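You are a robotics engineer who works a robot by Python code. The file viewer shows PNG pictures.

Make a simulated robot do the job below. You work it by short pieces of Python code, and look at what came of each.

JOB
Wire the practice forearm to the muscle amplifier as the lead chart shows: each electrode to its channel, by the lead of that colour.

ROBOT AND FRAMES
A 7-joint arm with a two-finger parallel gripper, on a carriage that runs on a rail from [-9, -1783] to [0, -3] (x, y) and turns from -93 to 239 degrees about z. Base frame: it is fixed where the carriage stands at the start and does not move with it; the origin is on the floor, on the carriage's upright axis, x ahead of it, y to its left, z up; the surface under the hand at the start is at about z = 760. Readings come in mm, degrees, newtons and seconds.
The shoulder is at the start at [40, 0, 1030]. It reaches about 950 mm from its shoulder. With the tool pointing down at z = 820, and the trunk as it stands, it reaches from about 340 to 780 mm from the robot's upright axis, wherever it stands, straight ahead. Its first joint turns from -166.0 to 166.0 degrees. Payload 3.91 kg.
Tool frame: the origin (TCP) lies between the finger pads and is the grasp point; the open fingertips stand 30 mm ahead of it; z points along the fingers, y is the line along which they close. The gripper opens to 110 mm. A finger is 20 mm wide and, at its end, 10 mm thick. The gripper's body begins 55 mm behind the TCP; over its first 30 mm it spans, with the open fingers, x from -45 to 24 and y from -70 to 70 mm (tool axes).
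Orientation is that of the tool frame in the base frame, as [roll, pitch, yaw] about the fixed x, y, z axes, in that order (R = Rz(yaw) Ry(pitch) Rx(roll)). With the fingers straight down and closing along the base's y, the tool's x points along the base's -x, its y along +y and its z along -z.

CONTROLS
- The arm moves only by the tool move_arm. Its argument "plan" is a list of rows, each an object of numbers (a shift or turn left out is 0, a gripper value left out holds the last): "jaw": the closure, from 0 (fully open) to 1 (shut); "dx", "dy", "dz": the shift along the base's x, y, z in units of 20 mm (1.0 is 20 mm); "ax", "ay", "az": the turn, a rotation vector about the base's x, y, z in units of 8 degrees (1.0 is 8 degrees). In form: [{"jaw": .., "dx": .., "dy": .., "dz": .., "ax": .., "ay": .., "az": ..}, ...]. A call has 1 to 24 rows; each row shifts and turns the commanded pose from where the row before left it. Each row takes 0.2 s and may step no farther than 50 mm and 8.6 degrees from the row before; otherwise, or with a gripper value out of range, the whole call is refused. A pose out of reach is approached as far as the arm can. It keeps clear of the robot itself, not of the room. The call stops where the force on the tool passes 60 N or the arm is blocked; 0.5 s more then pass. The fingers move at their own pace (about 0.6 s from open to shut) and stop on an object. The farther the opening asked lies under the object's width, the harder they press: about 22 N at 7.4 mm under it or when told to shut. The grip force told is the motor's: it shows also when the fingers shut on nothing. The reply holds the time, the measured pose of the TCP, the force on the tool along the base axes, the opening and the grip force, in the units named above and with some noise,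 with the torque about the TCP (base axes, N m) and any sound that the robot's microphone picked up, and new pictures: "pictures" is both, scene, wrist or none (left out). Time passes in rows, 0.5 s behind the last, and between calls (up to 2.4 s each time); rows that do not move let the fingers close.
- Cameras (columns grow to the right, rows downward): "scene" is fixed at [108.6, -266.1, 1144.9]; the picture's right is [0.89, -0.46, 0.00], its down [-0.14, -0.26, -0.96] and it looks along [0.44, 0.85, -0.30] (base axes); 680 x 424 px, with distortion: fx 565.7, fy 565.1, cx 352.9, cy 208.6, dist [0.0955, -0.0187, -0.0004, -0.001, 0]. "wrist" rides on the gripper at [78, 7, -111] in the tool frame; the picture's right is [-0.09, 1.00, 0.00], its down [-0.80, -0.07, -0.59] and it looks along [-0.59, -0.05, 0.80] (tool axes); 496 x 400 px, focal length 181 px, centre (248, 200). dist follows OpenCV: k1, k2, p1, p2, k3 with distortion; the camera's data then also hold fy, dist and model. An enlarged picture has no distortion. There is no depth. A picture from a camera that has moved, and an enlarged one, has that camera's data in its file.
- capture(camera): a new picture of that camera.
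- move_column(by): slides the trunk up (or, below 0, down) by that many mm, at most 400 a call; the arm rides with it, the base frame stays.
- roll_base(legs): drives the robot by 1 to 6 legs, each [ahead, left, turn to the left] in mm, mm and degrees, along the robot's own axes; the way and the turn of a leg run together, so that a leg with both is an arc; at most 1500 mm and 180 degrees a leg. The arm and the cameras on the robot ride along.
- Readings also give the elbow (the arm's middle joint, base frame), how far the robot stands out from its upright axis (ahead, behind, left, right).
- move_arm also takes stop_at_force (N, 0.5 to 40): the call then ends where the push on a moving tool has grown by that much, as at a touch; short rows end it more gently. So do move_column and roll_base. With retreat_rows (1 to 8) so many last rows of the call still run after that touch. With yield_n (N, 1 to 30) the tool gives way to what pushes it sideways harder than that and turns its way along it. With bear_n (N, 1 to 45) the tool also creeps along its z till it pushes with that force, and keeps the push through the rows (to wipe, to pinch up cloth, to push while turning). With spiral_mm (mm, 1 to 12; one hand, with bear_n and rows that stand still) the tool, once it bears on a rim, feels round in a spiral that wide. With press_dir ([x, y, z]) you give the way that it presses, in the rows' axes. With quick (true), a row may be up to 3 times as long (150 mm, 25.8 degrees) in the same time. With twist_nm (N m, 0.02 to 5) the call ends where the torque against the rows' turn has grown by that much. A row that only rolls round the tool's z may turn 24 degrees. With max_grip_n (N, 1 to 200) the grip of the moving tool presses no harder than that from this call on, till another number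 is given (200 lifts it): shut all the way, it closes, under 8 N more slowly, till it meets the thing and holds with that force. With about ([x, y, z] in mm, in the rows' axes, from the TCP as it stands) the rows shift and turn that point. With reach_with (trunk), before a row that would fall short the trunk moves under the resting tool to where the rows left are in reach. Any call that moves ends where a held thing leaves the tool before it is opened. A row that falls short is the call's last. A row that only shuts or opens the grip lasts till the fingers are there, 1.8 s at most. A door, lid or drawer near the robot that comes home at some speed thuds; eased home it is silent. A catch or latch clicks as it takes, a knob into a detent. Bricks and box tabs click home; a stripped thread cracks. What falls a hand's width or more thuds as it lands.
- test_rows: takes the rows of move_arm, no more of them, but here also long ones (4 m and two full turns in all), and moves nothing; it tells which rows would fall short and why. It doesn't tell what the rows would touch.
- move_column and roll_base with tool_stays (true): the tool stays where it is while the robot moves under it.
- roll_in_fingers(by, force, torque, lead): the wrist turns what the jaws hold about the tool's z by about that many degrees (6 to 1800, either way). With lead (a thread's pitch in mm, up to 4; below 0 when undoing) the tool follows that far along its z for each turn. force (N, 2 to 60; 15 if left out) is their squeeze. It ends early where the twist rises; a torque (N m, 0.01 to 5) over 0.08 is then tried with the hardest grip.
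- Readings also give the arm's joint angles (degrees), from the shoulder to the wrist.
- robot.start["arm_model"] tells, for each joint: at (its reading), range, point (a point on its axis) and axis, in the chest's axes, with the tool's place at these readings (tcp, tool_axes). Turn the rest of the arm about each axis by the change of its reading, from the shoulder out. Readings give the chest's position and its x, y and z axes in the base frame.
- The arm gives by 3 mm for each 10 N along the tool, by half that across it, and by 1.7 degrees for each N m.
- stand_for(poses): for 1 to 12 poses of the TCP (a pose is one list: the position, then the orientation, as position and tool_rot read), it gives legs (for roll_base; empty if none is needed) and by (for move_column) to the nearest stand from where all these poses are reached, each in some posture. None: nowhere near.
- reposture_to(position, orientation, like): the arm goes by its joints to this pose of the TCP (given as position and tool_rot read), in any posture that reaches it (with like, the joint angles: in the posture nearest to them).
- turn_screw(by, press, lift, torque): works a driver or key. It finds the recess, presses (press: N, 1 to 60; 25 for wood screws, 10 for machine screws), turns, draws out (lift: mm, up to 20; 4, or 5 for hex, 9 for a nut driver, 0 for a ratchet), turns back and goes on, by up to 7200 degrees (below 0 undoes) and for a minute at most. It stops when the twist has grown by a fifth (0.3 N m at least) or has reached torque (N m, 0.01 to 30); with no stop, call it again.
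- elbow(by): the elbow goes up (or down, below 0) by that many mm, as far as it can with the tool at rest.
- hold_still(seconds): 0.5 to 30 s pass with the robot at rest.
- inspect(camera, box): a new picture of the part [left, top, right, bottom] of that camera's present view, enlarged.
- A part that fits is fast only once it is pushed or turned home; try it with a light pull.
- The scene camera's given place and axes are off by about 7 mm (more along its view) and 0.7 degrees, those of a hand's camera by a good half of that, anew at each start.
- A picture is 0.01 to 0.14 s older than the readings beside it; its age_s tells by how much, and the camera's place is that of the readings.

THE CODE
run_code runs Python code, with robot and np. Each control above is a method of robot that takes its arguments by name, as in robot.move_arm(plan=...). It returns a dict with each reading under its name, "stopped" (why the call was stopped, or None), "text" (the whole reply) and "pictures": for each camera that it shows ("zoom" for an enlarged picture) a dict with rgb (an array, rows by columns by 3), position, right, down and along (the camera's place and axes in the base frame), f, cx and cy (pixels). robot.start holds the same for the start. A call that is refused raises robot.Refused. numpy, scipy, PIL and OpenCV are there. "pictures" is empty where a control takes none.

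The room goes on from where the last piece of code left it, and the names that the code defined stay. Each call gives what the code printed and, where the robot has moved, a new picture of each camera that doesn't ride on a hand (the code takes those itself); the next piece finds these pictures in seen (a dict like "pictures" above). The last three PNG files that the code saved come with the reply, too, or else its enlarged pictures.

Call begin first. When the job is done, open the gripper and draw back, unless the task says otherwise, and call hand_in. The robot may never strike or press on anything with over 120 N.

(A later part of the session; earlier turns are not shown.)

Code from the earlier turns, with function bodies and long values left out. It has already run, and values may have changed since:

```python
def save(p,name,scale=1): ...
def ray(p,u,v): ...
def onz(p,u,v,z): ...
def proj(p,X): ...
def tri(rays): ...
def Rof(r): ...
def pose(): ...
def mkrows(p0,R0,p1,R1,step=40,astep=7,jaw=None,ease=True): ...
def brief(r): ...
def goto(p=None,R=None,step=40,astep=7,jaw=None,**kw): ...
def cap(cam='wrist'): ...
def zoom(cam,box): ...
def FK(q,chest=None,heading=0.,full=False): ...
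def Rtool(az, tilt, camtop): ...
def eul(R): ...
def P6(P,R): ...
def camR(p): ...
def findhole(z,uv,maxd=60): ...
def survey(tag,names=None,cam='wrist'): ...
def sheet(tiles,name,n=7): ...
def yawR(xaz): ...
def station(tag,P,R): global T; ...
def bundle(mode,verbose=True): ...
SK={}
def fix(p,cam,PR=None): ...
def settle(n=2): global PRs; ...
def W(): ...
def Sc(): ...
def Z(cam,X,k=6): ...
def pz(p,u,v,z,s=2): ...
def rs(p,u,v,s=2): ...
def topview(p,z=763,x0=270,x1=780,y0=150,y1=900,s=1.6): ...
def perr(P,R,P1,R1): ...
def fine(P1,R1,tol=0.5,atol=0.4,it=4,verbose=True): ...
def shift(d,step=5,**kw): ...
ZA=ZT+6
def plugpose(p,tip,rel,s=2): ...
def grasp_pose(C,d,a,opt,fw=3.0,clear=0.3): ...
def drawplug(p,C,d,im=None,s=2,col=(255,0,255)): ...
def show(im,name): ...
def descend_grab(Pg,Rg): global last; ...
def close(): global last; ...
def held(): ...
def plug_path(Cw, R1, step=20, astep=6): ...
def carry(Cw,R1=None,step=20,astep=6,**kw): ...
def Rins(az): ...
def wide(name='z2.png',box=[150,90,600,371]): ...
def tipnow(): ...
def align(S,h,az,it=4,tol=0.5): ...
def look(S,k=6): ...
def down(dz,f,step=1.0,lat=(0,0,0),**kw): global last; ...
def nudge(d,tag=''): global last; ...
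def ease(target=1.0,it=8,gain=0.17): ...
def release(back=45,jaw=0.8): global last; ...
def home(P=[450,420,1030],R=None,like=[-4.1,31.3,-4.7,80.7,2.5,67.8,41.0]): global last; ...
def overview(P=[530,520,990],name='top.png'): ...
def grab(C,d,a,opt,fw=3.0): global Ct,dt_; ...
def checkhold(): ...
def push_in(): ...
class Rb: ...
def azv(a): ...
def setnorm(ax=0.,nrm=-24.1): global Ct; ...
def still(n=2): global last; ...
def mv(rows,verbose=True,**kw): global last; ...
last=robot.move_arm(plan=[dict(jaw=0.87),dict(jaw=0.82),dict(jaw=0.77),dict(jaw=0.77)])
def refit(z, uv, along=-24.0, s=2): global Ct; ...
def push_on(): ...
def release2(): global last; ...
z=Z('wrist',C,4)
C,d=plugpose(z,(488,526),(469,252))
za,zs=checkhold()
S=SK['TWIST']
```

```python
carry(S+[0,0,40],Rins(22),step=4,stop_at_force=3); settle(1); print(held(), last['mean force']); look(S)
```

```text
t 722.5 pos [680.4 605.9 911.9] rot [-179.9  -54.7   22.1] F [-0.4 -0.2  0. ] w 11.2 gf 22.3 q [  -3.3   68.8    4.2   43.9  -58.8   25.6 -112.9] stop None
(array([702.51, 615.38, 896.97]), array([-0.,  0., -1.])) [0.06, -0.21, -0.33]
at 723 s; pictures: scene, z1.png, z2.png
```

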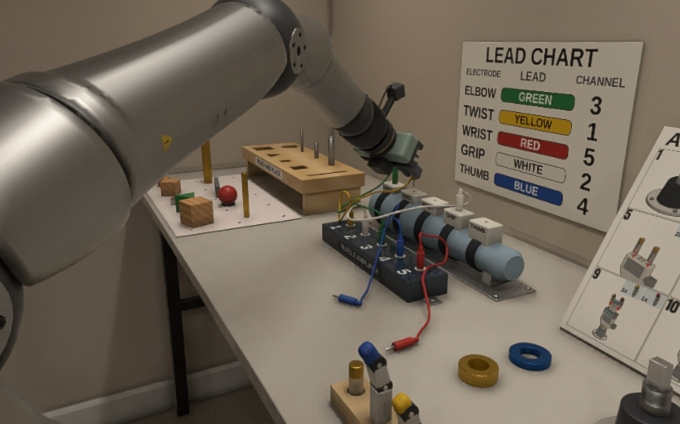

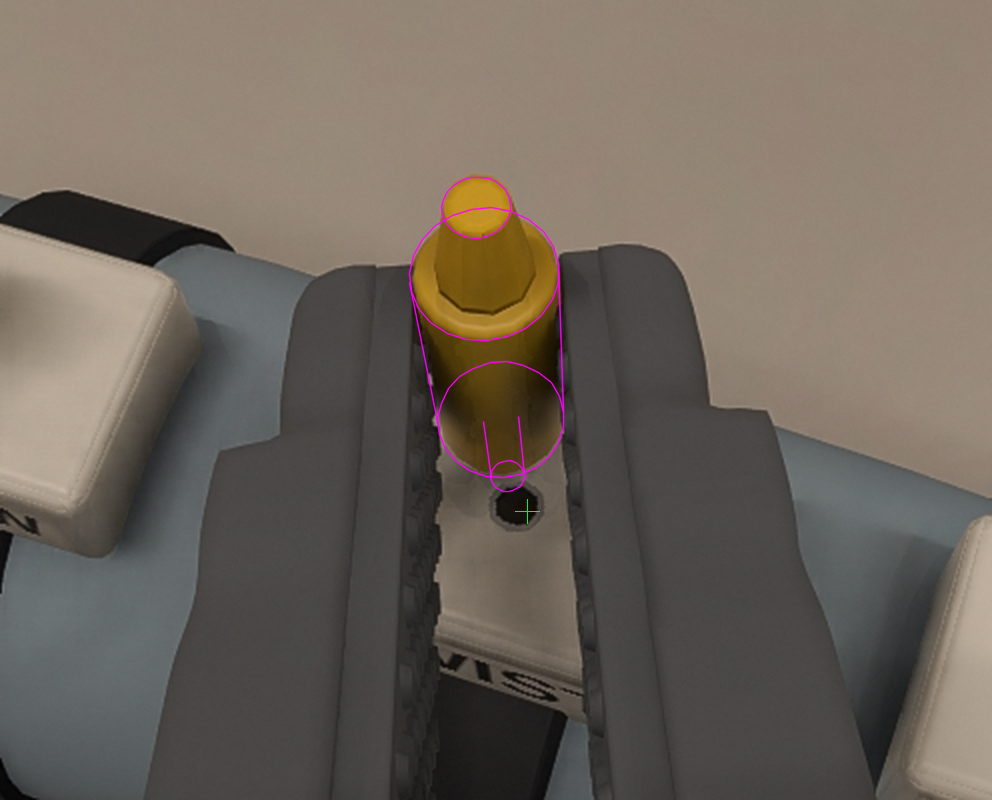

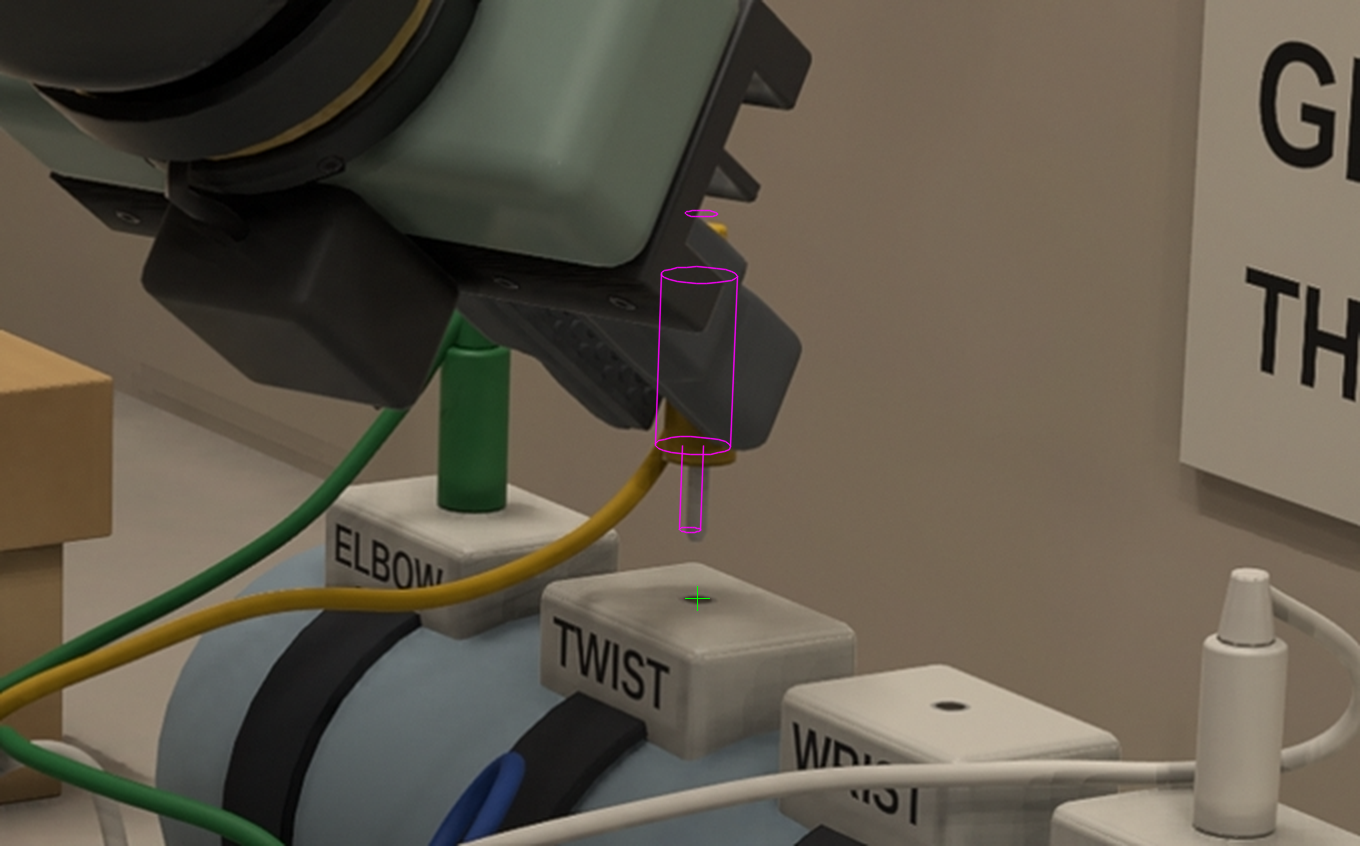

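```python
shift([0,0,-6],step=2,stop_at_force=3); settle(1); print(tipnow()-S); look(S)
```

```text
t 724.1 pos [679.4 604.5 904.3] rot [-179.9  -54.7   22.2] F [ 0.1  1.3 -0.4] w 11.2 gf 21.8 q [  -3.5   69.4    3.9   43.5  -58.9   25.4 -112.4] stop None
[-1.75 -0.35  3.57]
at 725 s; pictures: scene, z1.png, z2.png
```

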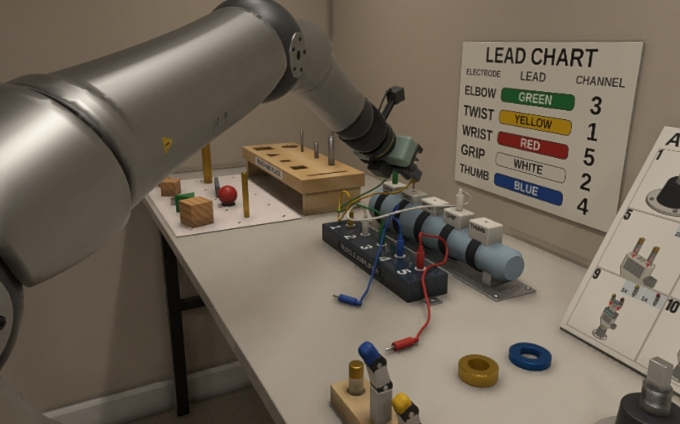

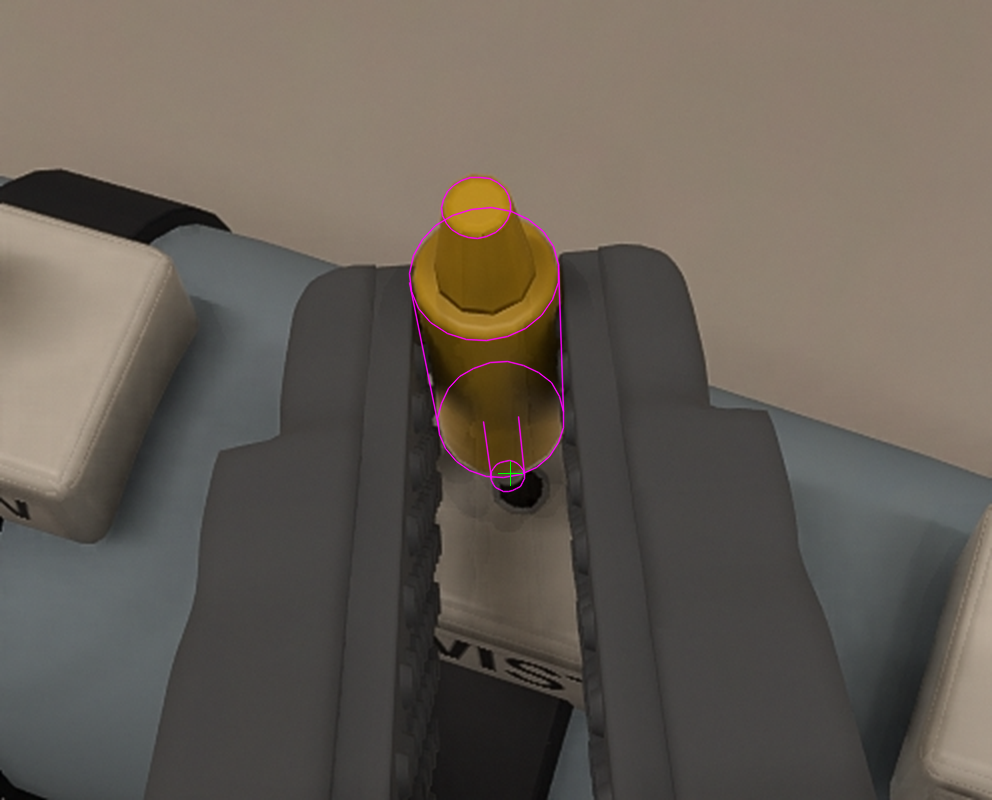

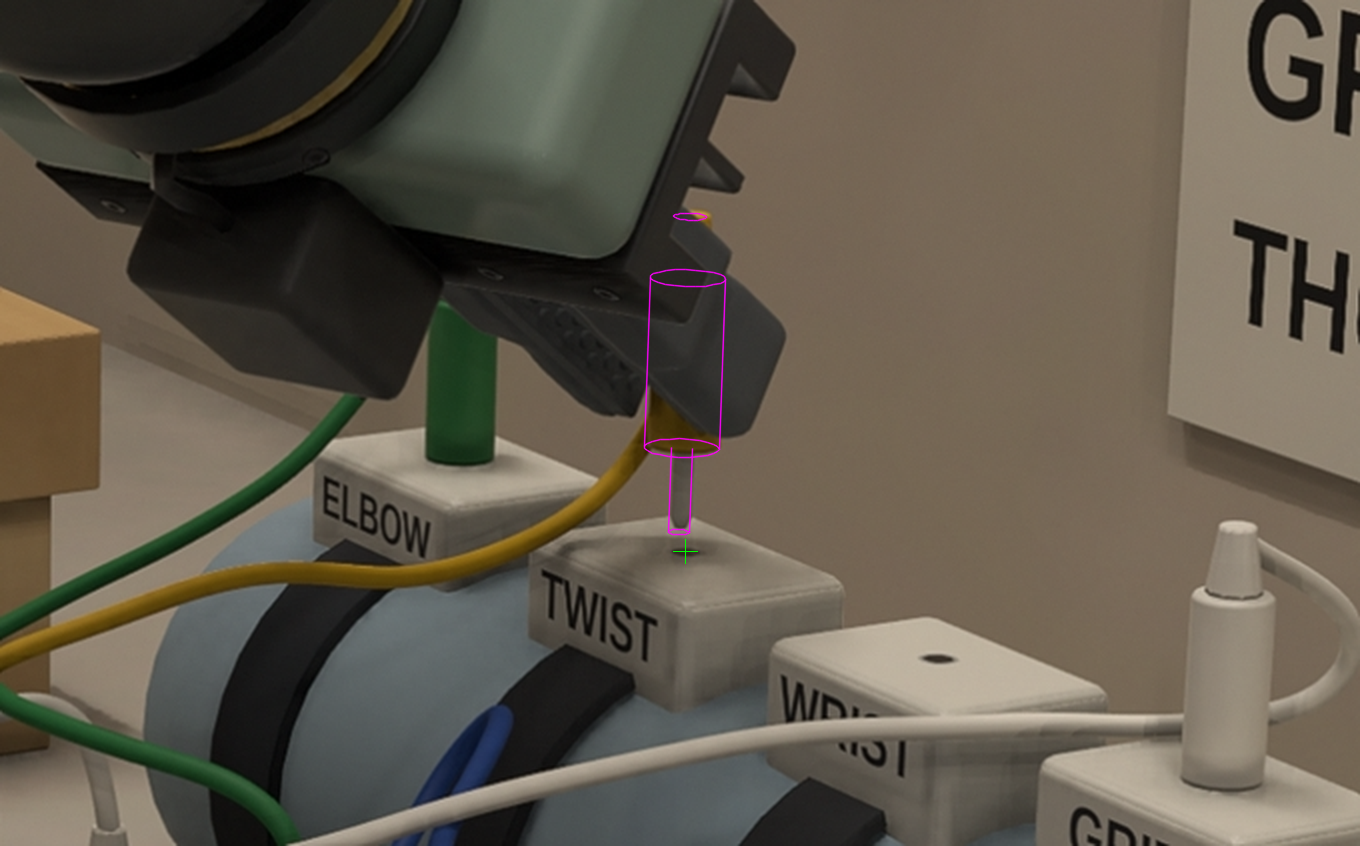

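```python
nudge([0.3,-1.0,-0.5]); down(7,4); look(S)
```

```text
tip-S [-0.55 -0.65  5.17] F [ 0.16 -0.19 -0.17]
down: tip-S [-0.83  0.41 -0.96] F [1.1 1.8 2.2] [1.82 1.72 1.87] T [0.12, -0.1, 0.02] w 11.2 stop  []
at 728 s; pictures: scene, z1.png, z2.png
```

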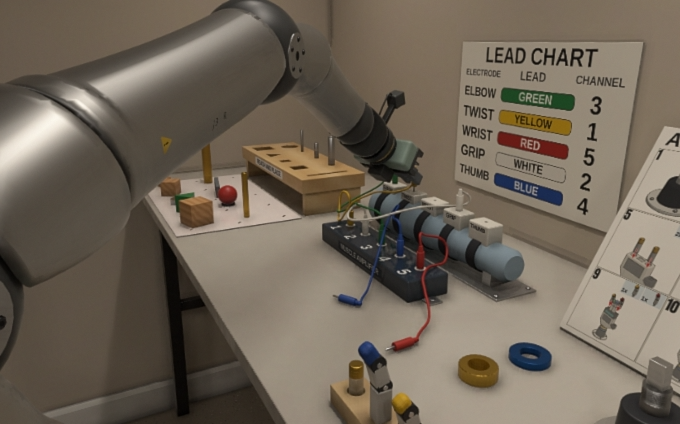

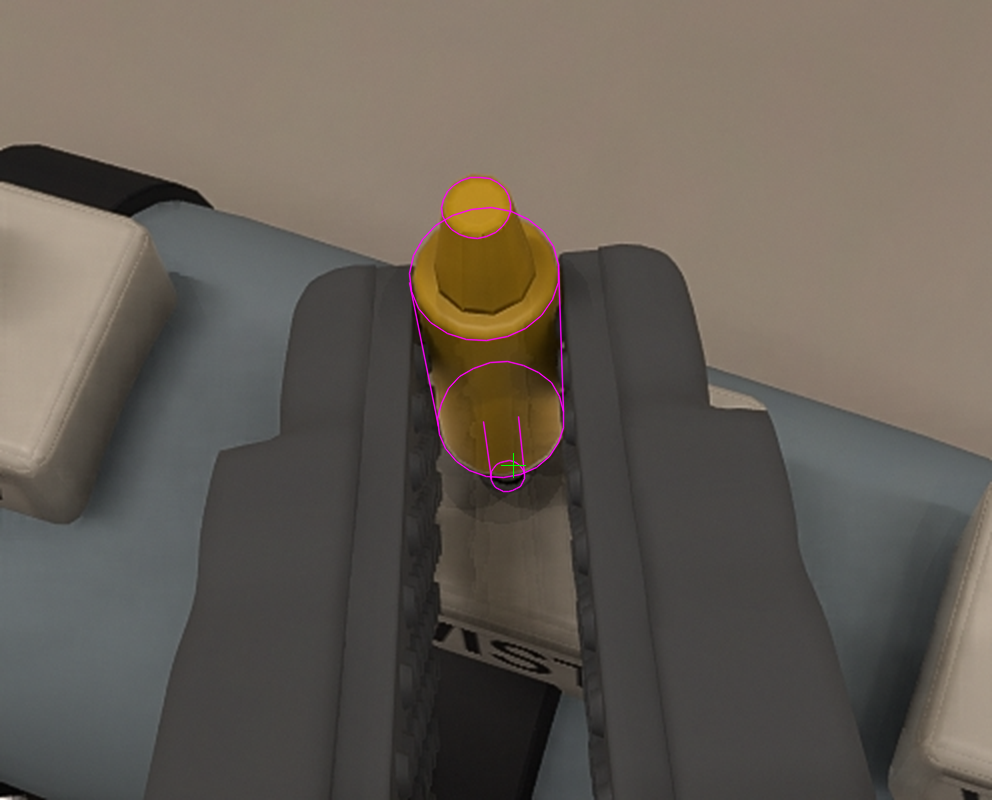

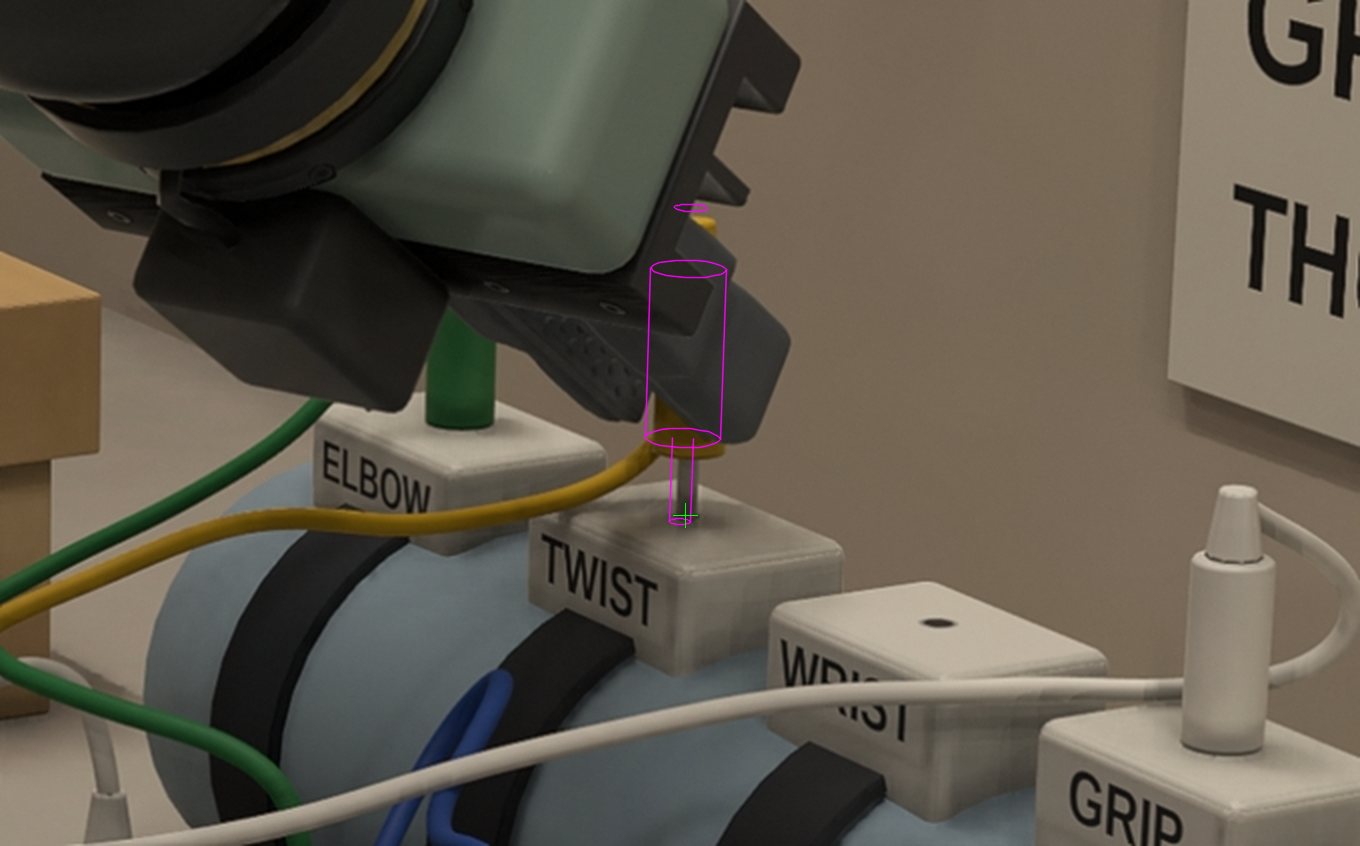

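```python
F=np.array(last['mean force']); down(5,7,lat=np.r_[np.clip(F[:2]*0.2,-0.6,0.6),0]); look(S)
```

```text
down: tip-S [ 0.3   0.38 -6.45] F [-0.1  0.   2.7] [-0.13 -0.1   2.77] T [0.03, -0.04, 0.01] w 11.2 stop  []
at 730 s; pictures: scene, z1.png, z2.png
```

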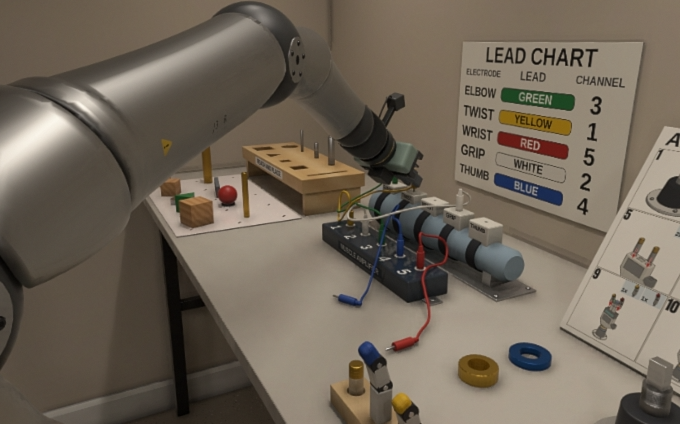

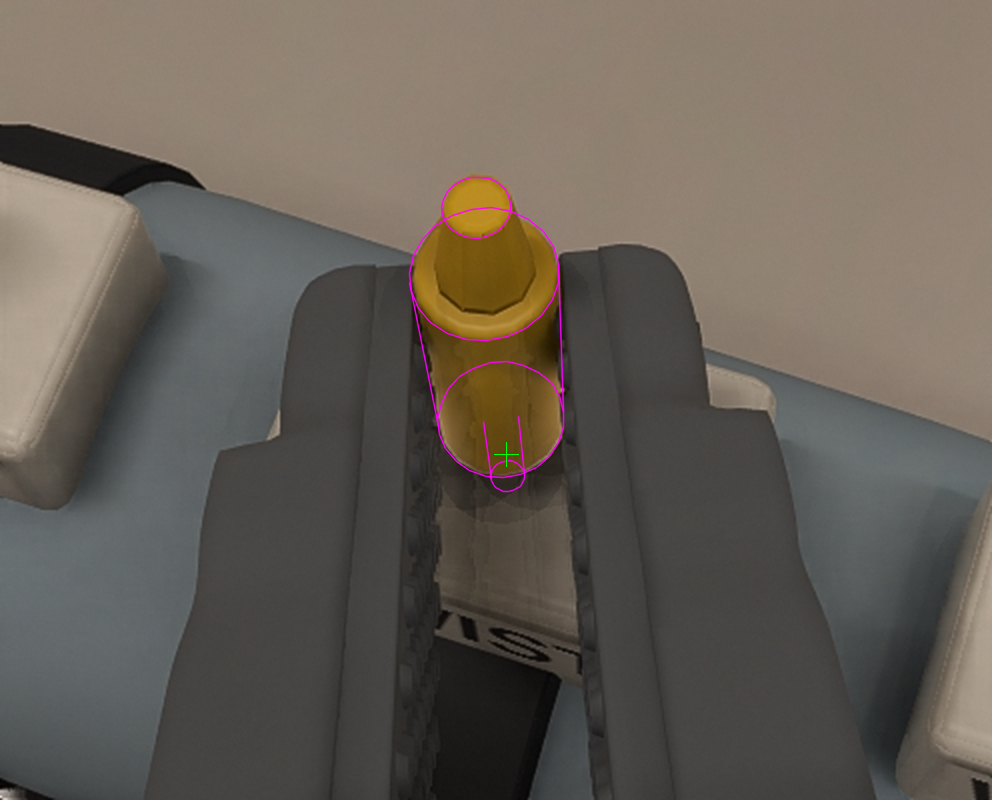

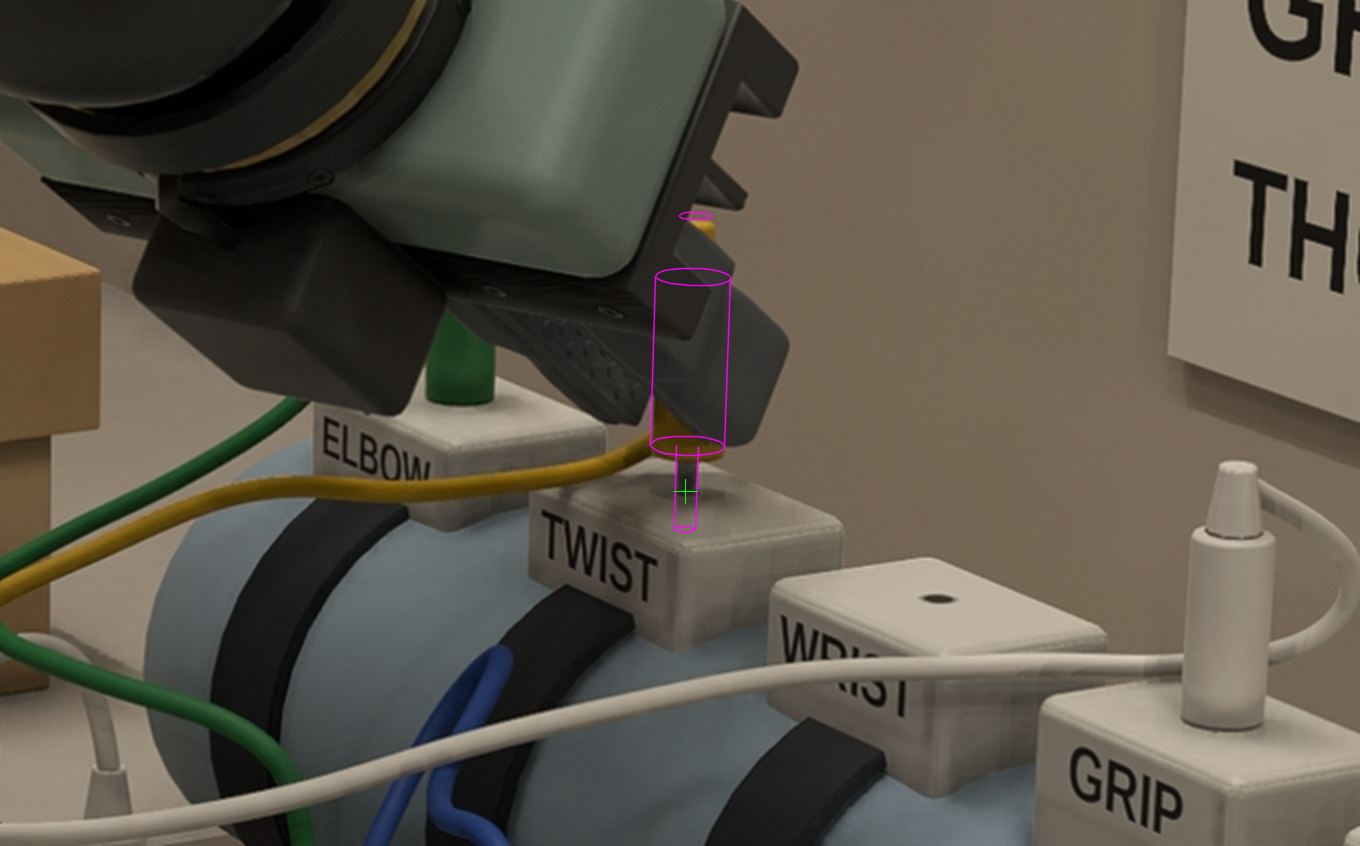

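```python
push_on(); look(S)
```

```text
down: tip-S [-0.12 -0.12 -6.83] F [ 1.1 -1.   5.6] [ 1.36 -0.36  5.08] T [0.04, -0.2, -0.05] w 11.2 stop  []
down: tip-S [-0.91  0.81 -8.65] F [-1.  -1.1  8.1] [-0.63 -0.79  7.74] T [0.01, -0.13, 0.0] w 11.2 stop  []
down: tip-S [ -0.02  -0.62 -11.43] F [-2.2 -3.3  7.8] [-2.03 -3.36  7.35] T [-0.05, -0.1, -0.04] w 11.2 stop  ['heard: snap']
down: tip-S [ -0.65   0.07 -13.31] F [-1.4 -2.   9. ] [-1.28 -1.27 10.17] T [0.04, -0.21, 0.02] w 11.2 stop  []
down: tip-S [ -0.65   0.16 -13.38] F [-2.4 -3.  14.1] [-1.84 -2.8  14.12] T [0.04, -0.28, -0.05] w 11.2 stop  []
at 738 s; pictures: scene, z1.png, z2.png
```

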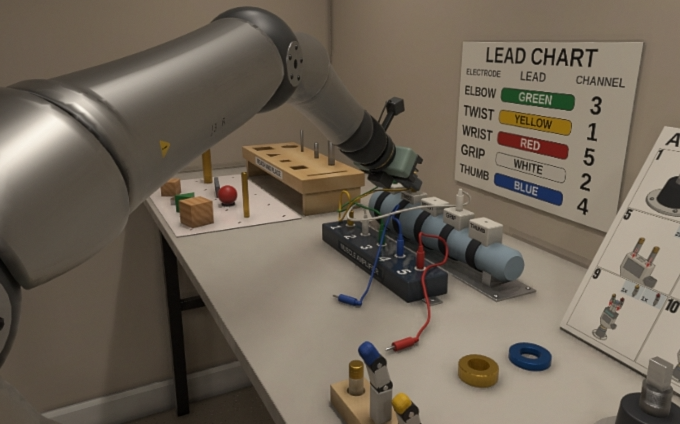

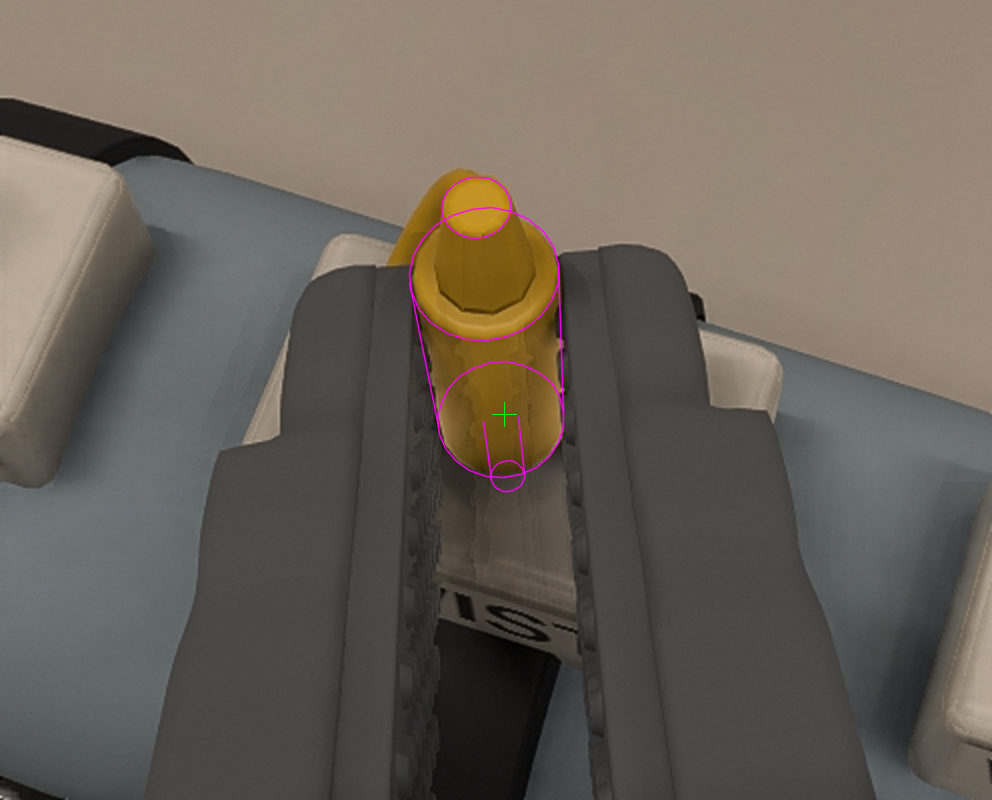

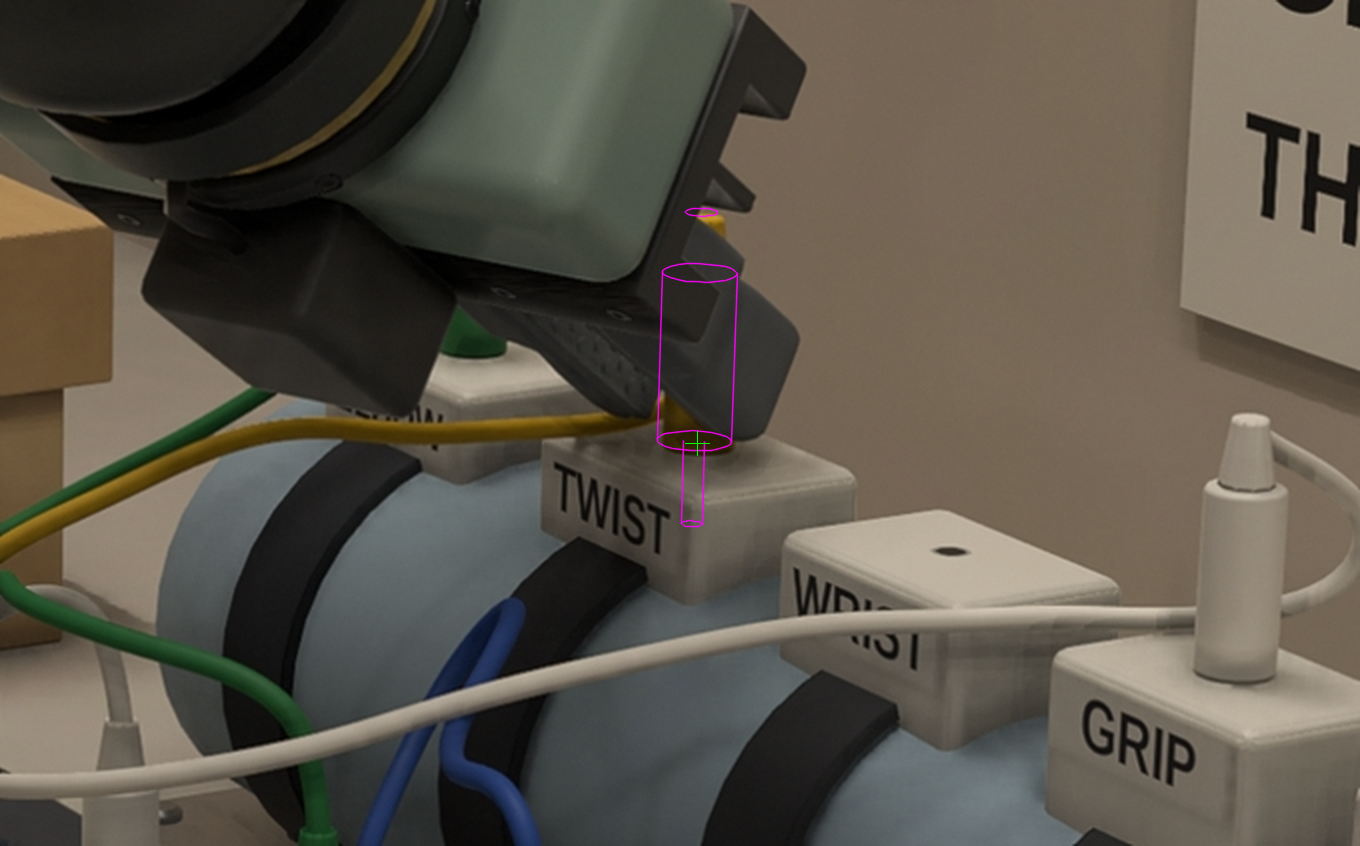

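```python
ease(-2.0); ease(1.0,it=2); release2(); z=Z('scene',S+[0,0,10],6); save(z,'z1.png',2)
shift([-10,-5,90],step=8,stop_at_force=5); settle(1); wide()
```

```text
ease tip-S [ -0.74   0.04 -13.41] F [-1.43 -1.99 10.94]
ease tip-S [ -0.69   0.07 -13.45] F [-1.18 -1.86  8.49]
ease tip-S [ -0.58   0.04 -13.35] F [-0.89 -0.85  5.8 ]
ease tip-S [ -0.6   -0.02 -13.3 ] F [3.18 3.52 2.85]
ease tip-S [ -0.72   0.09 -13.29] F [1.32 1.76 2.9 ]
ease tip-S [ -0.69   0.06 -13.33] F [1.65 2.04 2.16]
ease tip-S [ -0.8   -0.13 -13.4 ] F [0.33 0.19 0.7 ]
ease tip-S [ -0.8   -0.13 -13.3 ] F [ 0.   -0.41 -0.24]
ease tip-S [ -0.8   -0.13 -13.3 ] F [-0.32  0.   -0.58]
ease tip-S [ -0.8   -0.13 -13.3 ] F [-0.08 -0.15  0.03]
t 751.2 pos [660.8 595.4 907.1] rot [-180.   -54.3   22.2] F [-0.5  0.2 -0.1] w 19.8 gf 0.1 q [  -6.1   64.3   -1.6   53.6  -61.5   21.6 -104.1] stop None
t 755.8 pos [651.4 590.6 996.9] rot [179.9 -54.3  22.2] F [-0.9  1.  -0.6] w 19.8 gf 0.0 q [  -3.6   56.     4.9   55.5  -57.3   27.7 -113.8] stop None
at 756 s; pictures: scene, wa.png, z1.png, z2.png
```

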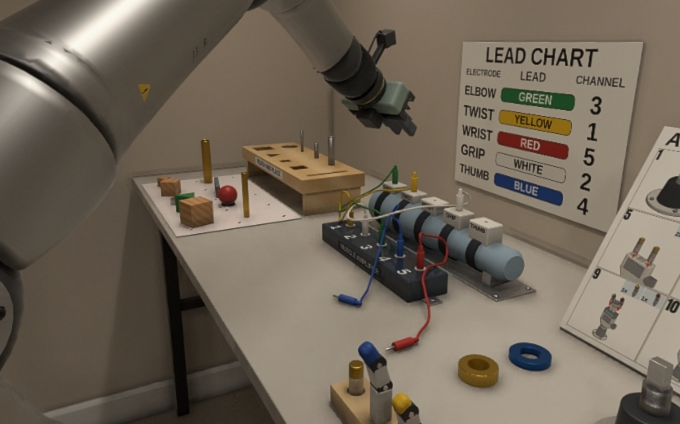

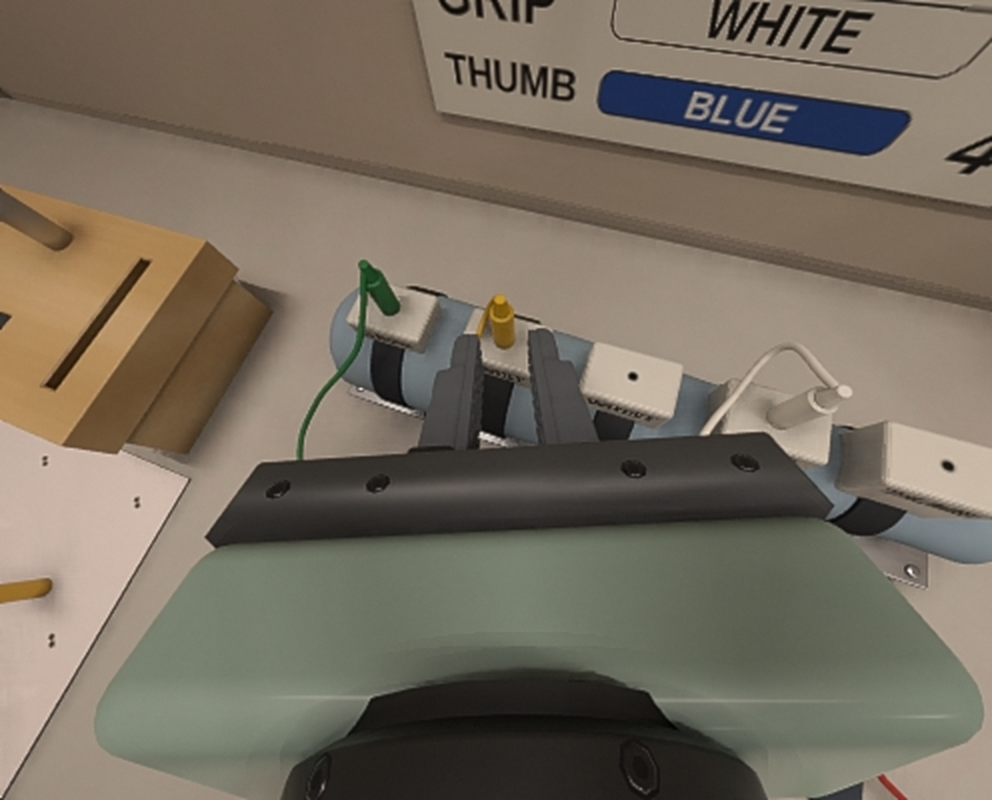

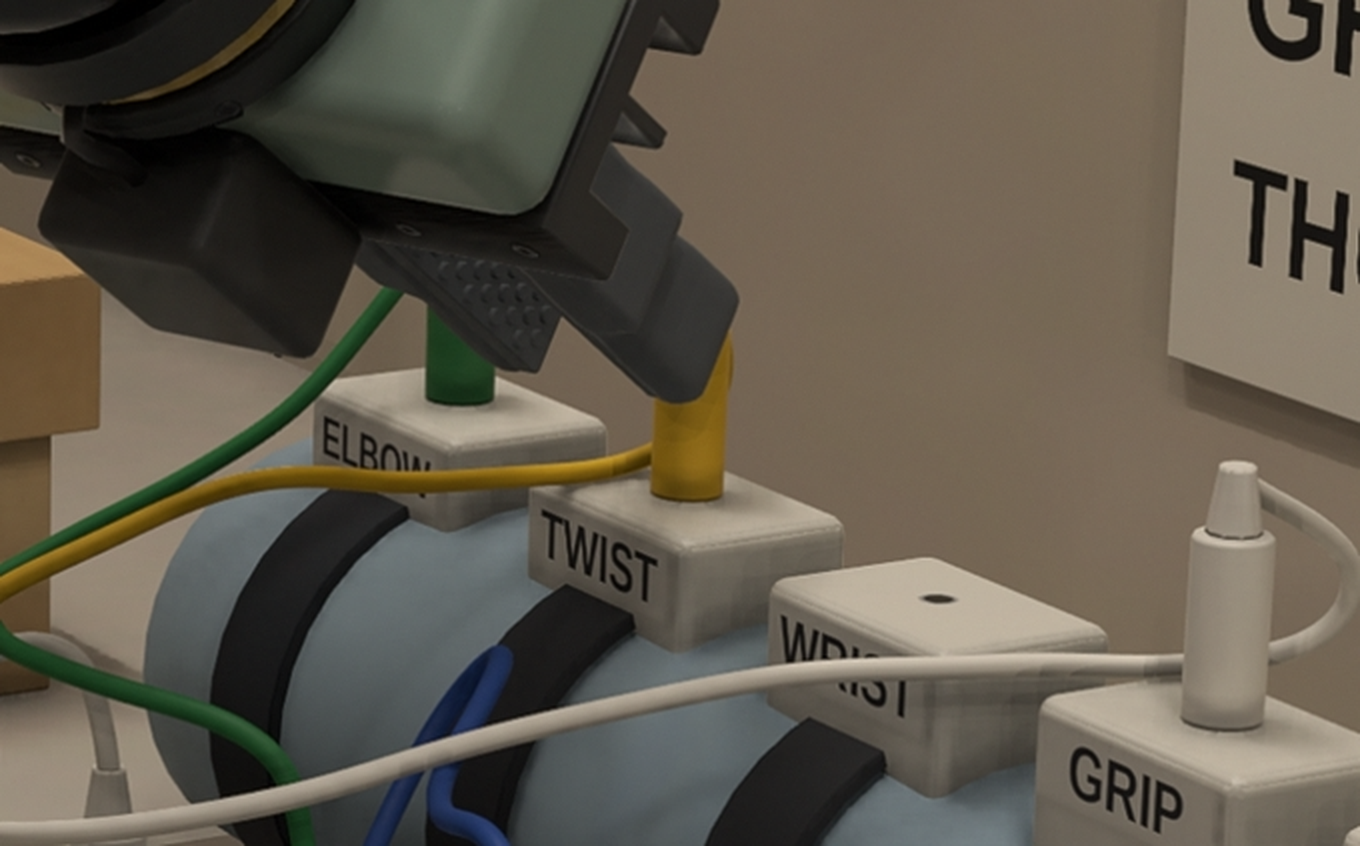

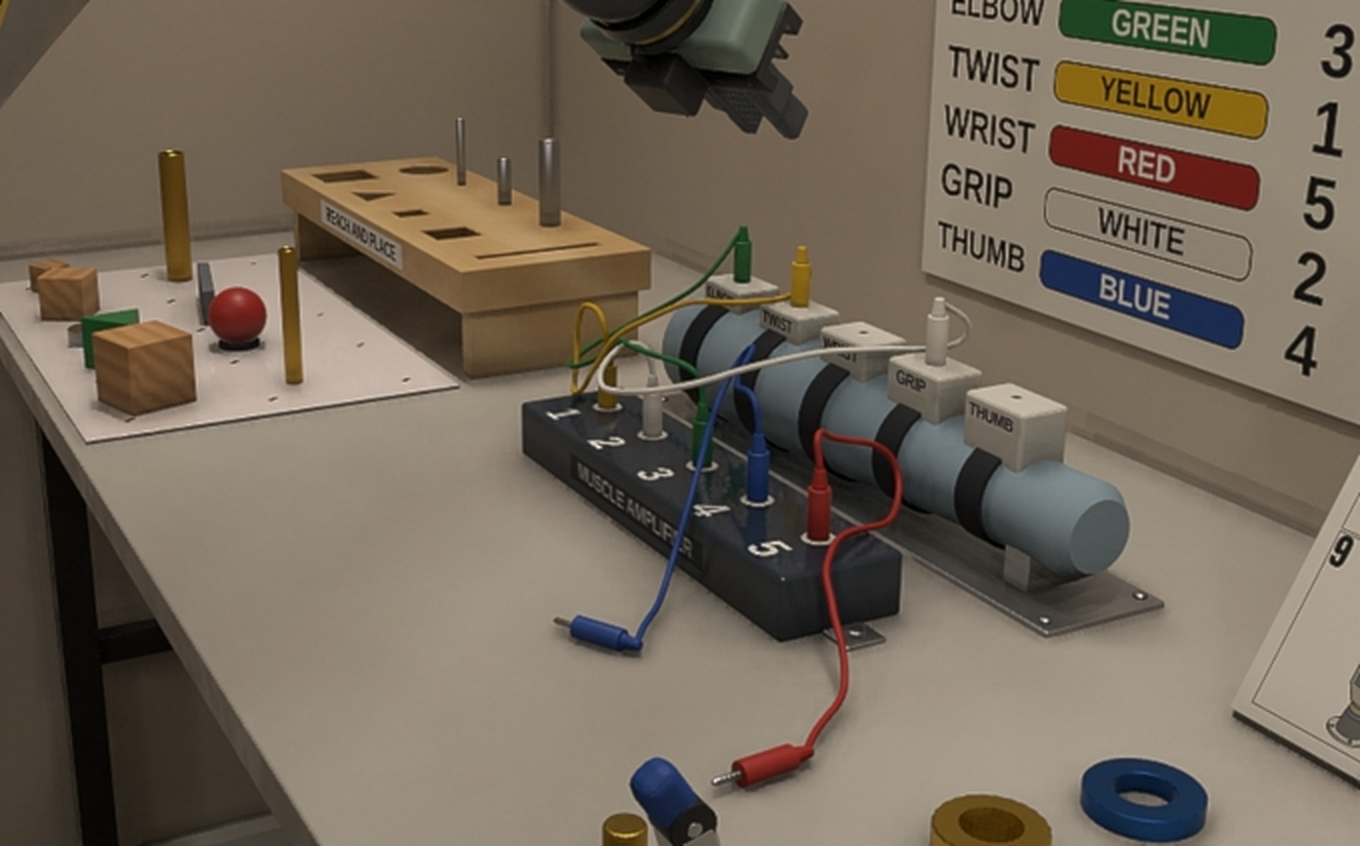

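```python
C=np.array([467,275,ZA]); d=azv(180)
Pg,Rg=grasp_pose(C,d,35,2,fw=2); print(Pg,'cam',Pg+Rg@np.array([78,7,-111]))
P,R=pose()
way=[([560,450,1020],Rtool(0,35,True)),([490,320,990],yawR(0)),(Pg+[0,0,130],Rg),(Pg,Rg)]
rows=[];Pp,Rp=P,R
for p_,r_ in way:
    rows+=mkrows(Pp,Rp,np.array(p_,float),r_,100,15); Pp,Rp=np.array(p_,float),r_
print(len(rows),robot.test_rows(plan=rows)['text'])
```

```text
[482.21 275.   790.81] cam [609.77 268.   837.  ]
10 every row is in reach
at 756 s; pictures: scene
```

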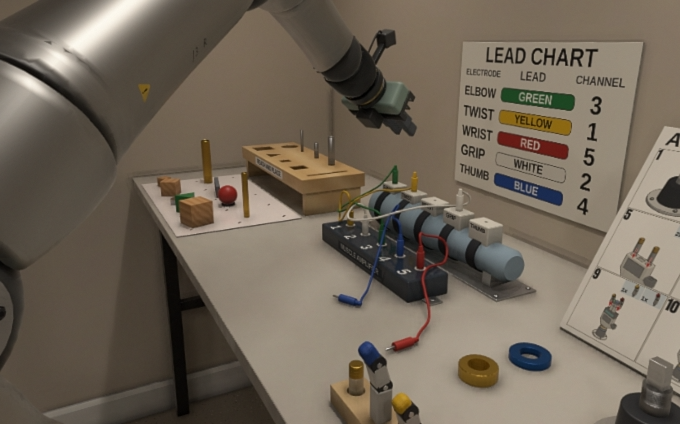

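```python
for p_,r_ in way[:3]:
    goto(np.array(p_,float),r_,step=30,astep=6,jaw=0.79)
settle(1); save(W(),'wa.png',2); print(last['text'])
```

```text
t 758.0 pos [ 559.1  450.5 1019.9] rot [179.6 -35.4  -0.1] F [ 0.3  0.2 -0.3] w 22.7 gf 0.1 q [   0.4   36.     7.6   81.   -43.2   45.6 -107.5] stop None
t 759.8 pos [491.7 320.2 990.4] rot [-179.7    0.3    0. ] F [ 1.  -0.3 -0.3] w 22.7 gf 0.1 q [  25.7   30.7   23.1   91.5  -12.9   60.5 -137.7] stop None
t 761.5 pos [480.6 273.6 921.8] rot [-179.7   35.     0. ] F [-0.3  0.1  0.3] w 22.7 gf 0.1 q [  33.4   49.3   25.6   78.2   -1.8   86.5 -148.6] stop None
time_s: 762.0
position: [480.7, 273.8, 921.8]
tool_rot: [-179.7, 35.0, 0.0]
ft_force: [-0.6, -0.9, 0.0]
mean force: [0.29, -0.1, 0.12]
ft_torque: [-0.03, -0.03, -0.01]
grip_width: 22.7
gripper_force: 0.0
joint angles: [33.3, 49.3, 25.6, 78.2, -1.8, 86.5, -148.5]
elbow: [335.7, 85.9, 1253.7]
trunk travel left (down, up): [-476.0, 114.0]
robot x, y, heading: [-0.2, 3.7, 41.3]
stands out: [689.0, 1411.0, 281.0, 1568.0]
chest position: [0.0, 0.1, 1029.0]
chest axes: [[0.7511, 0.6602, 0.0], [-0.6602, 0.7511, 0.0], [0.0, 0.0, 1.0]]
at 762 s; pictures: scene, wa.png
```

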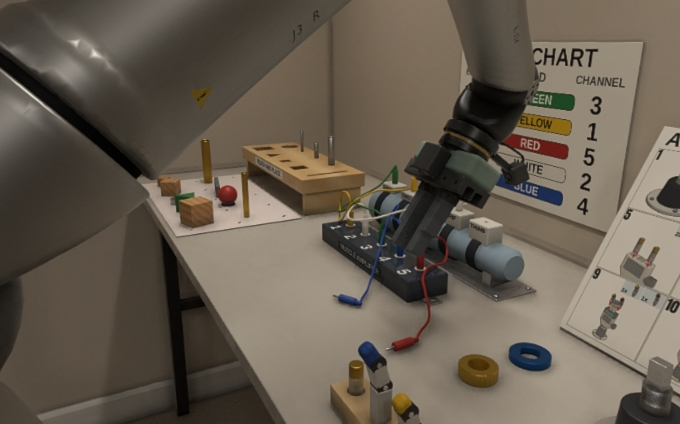

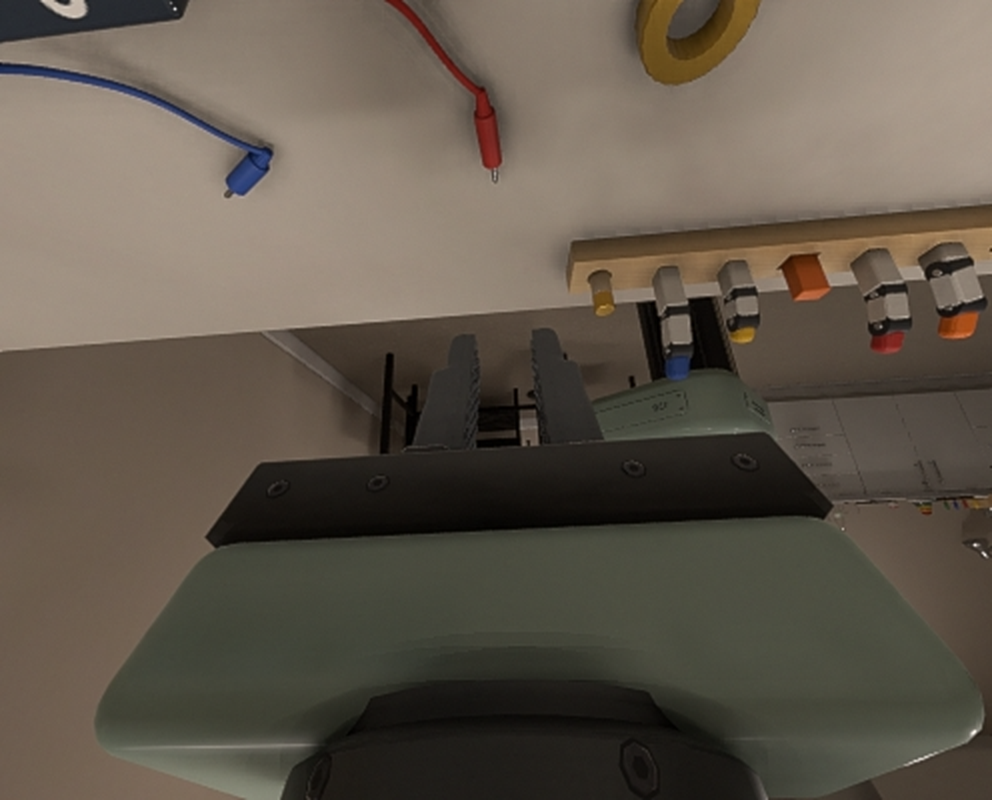

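```python
goto(Pg+[0,0,35],Rg,step=15,stop_at_force=6); settle(1)
z=Z('wrist',C,4); show(drawplug(z,C,d),'z1.png'); wide()
```

```text
t 766.2 pos [482.6 277.2 826.8] rot [180.   35.1   0.2] F [-0.9 -0.6 -0.3] w 22.7 gf 0.0 q [  32.    58.3   24.    77.8   -4.7   78.5 -149.5] stop None
at 767 s; pictures: scene, z1.png, z2.png
```

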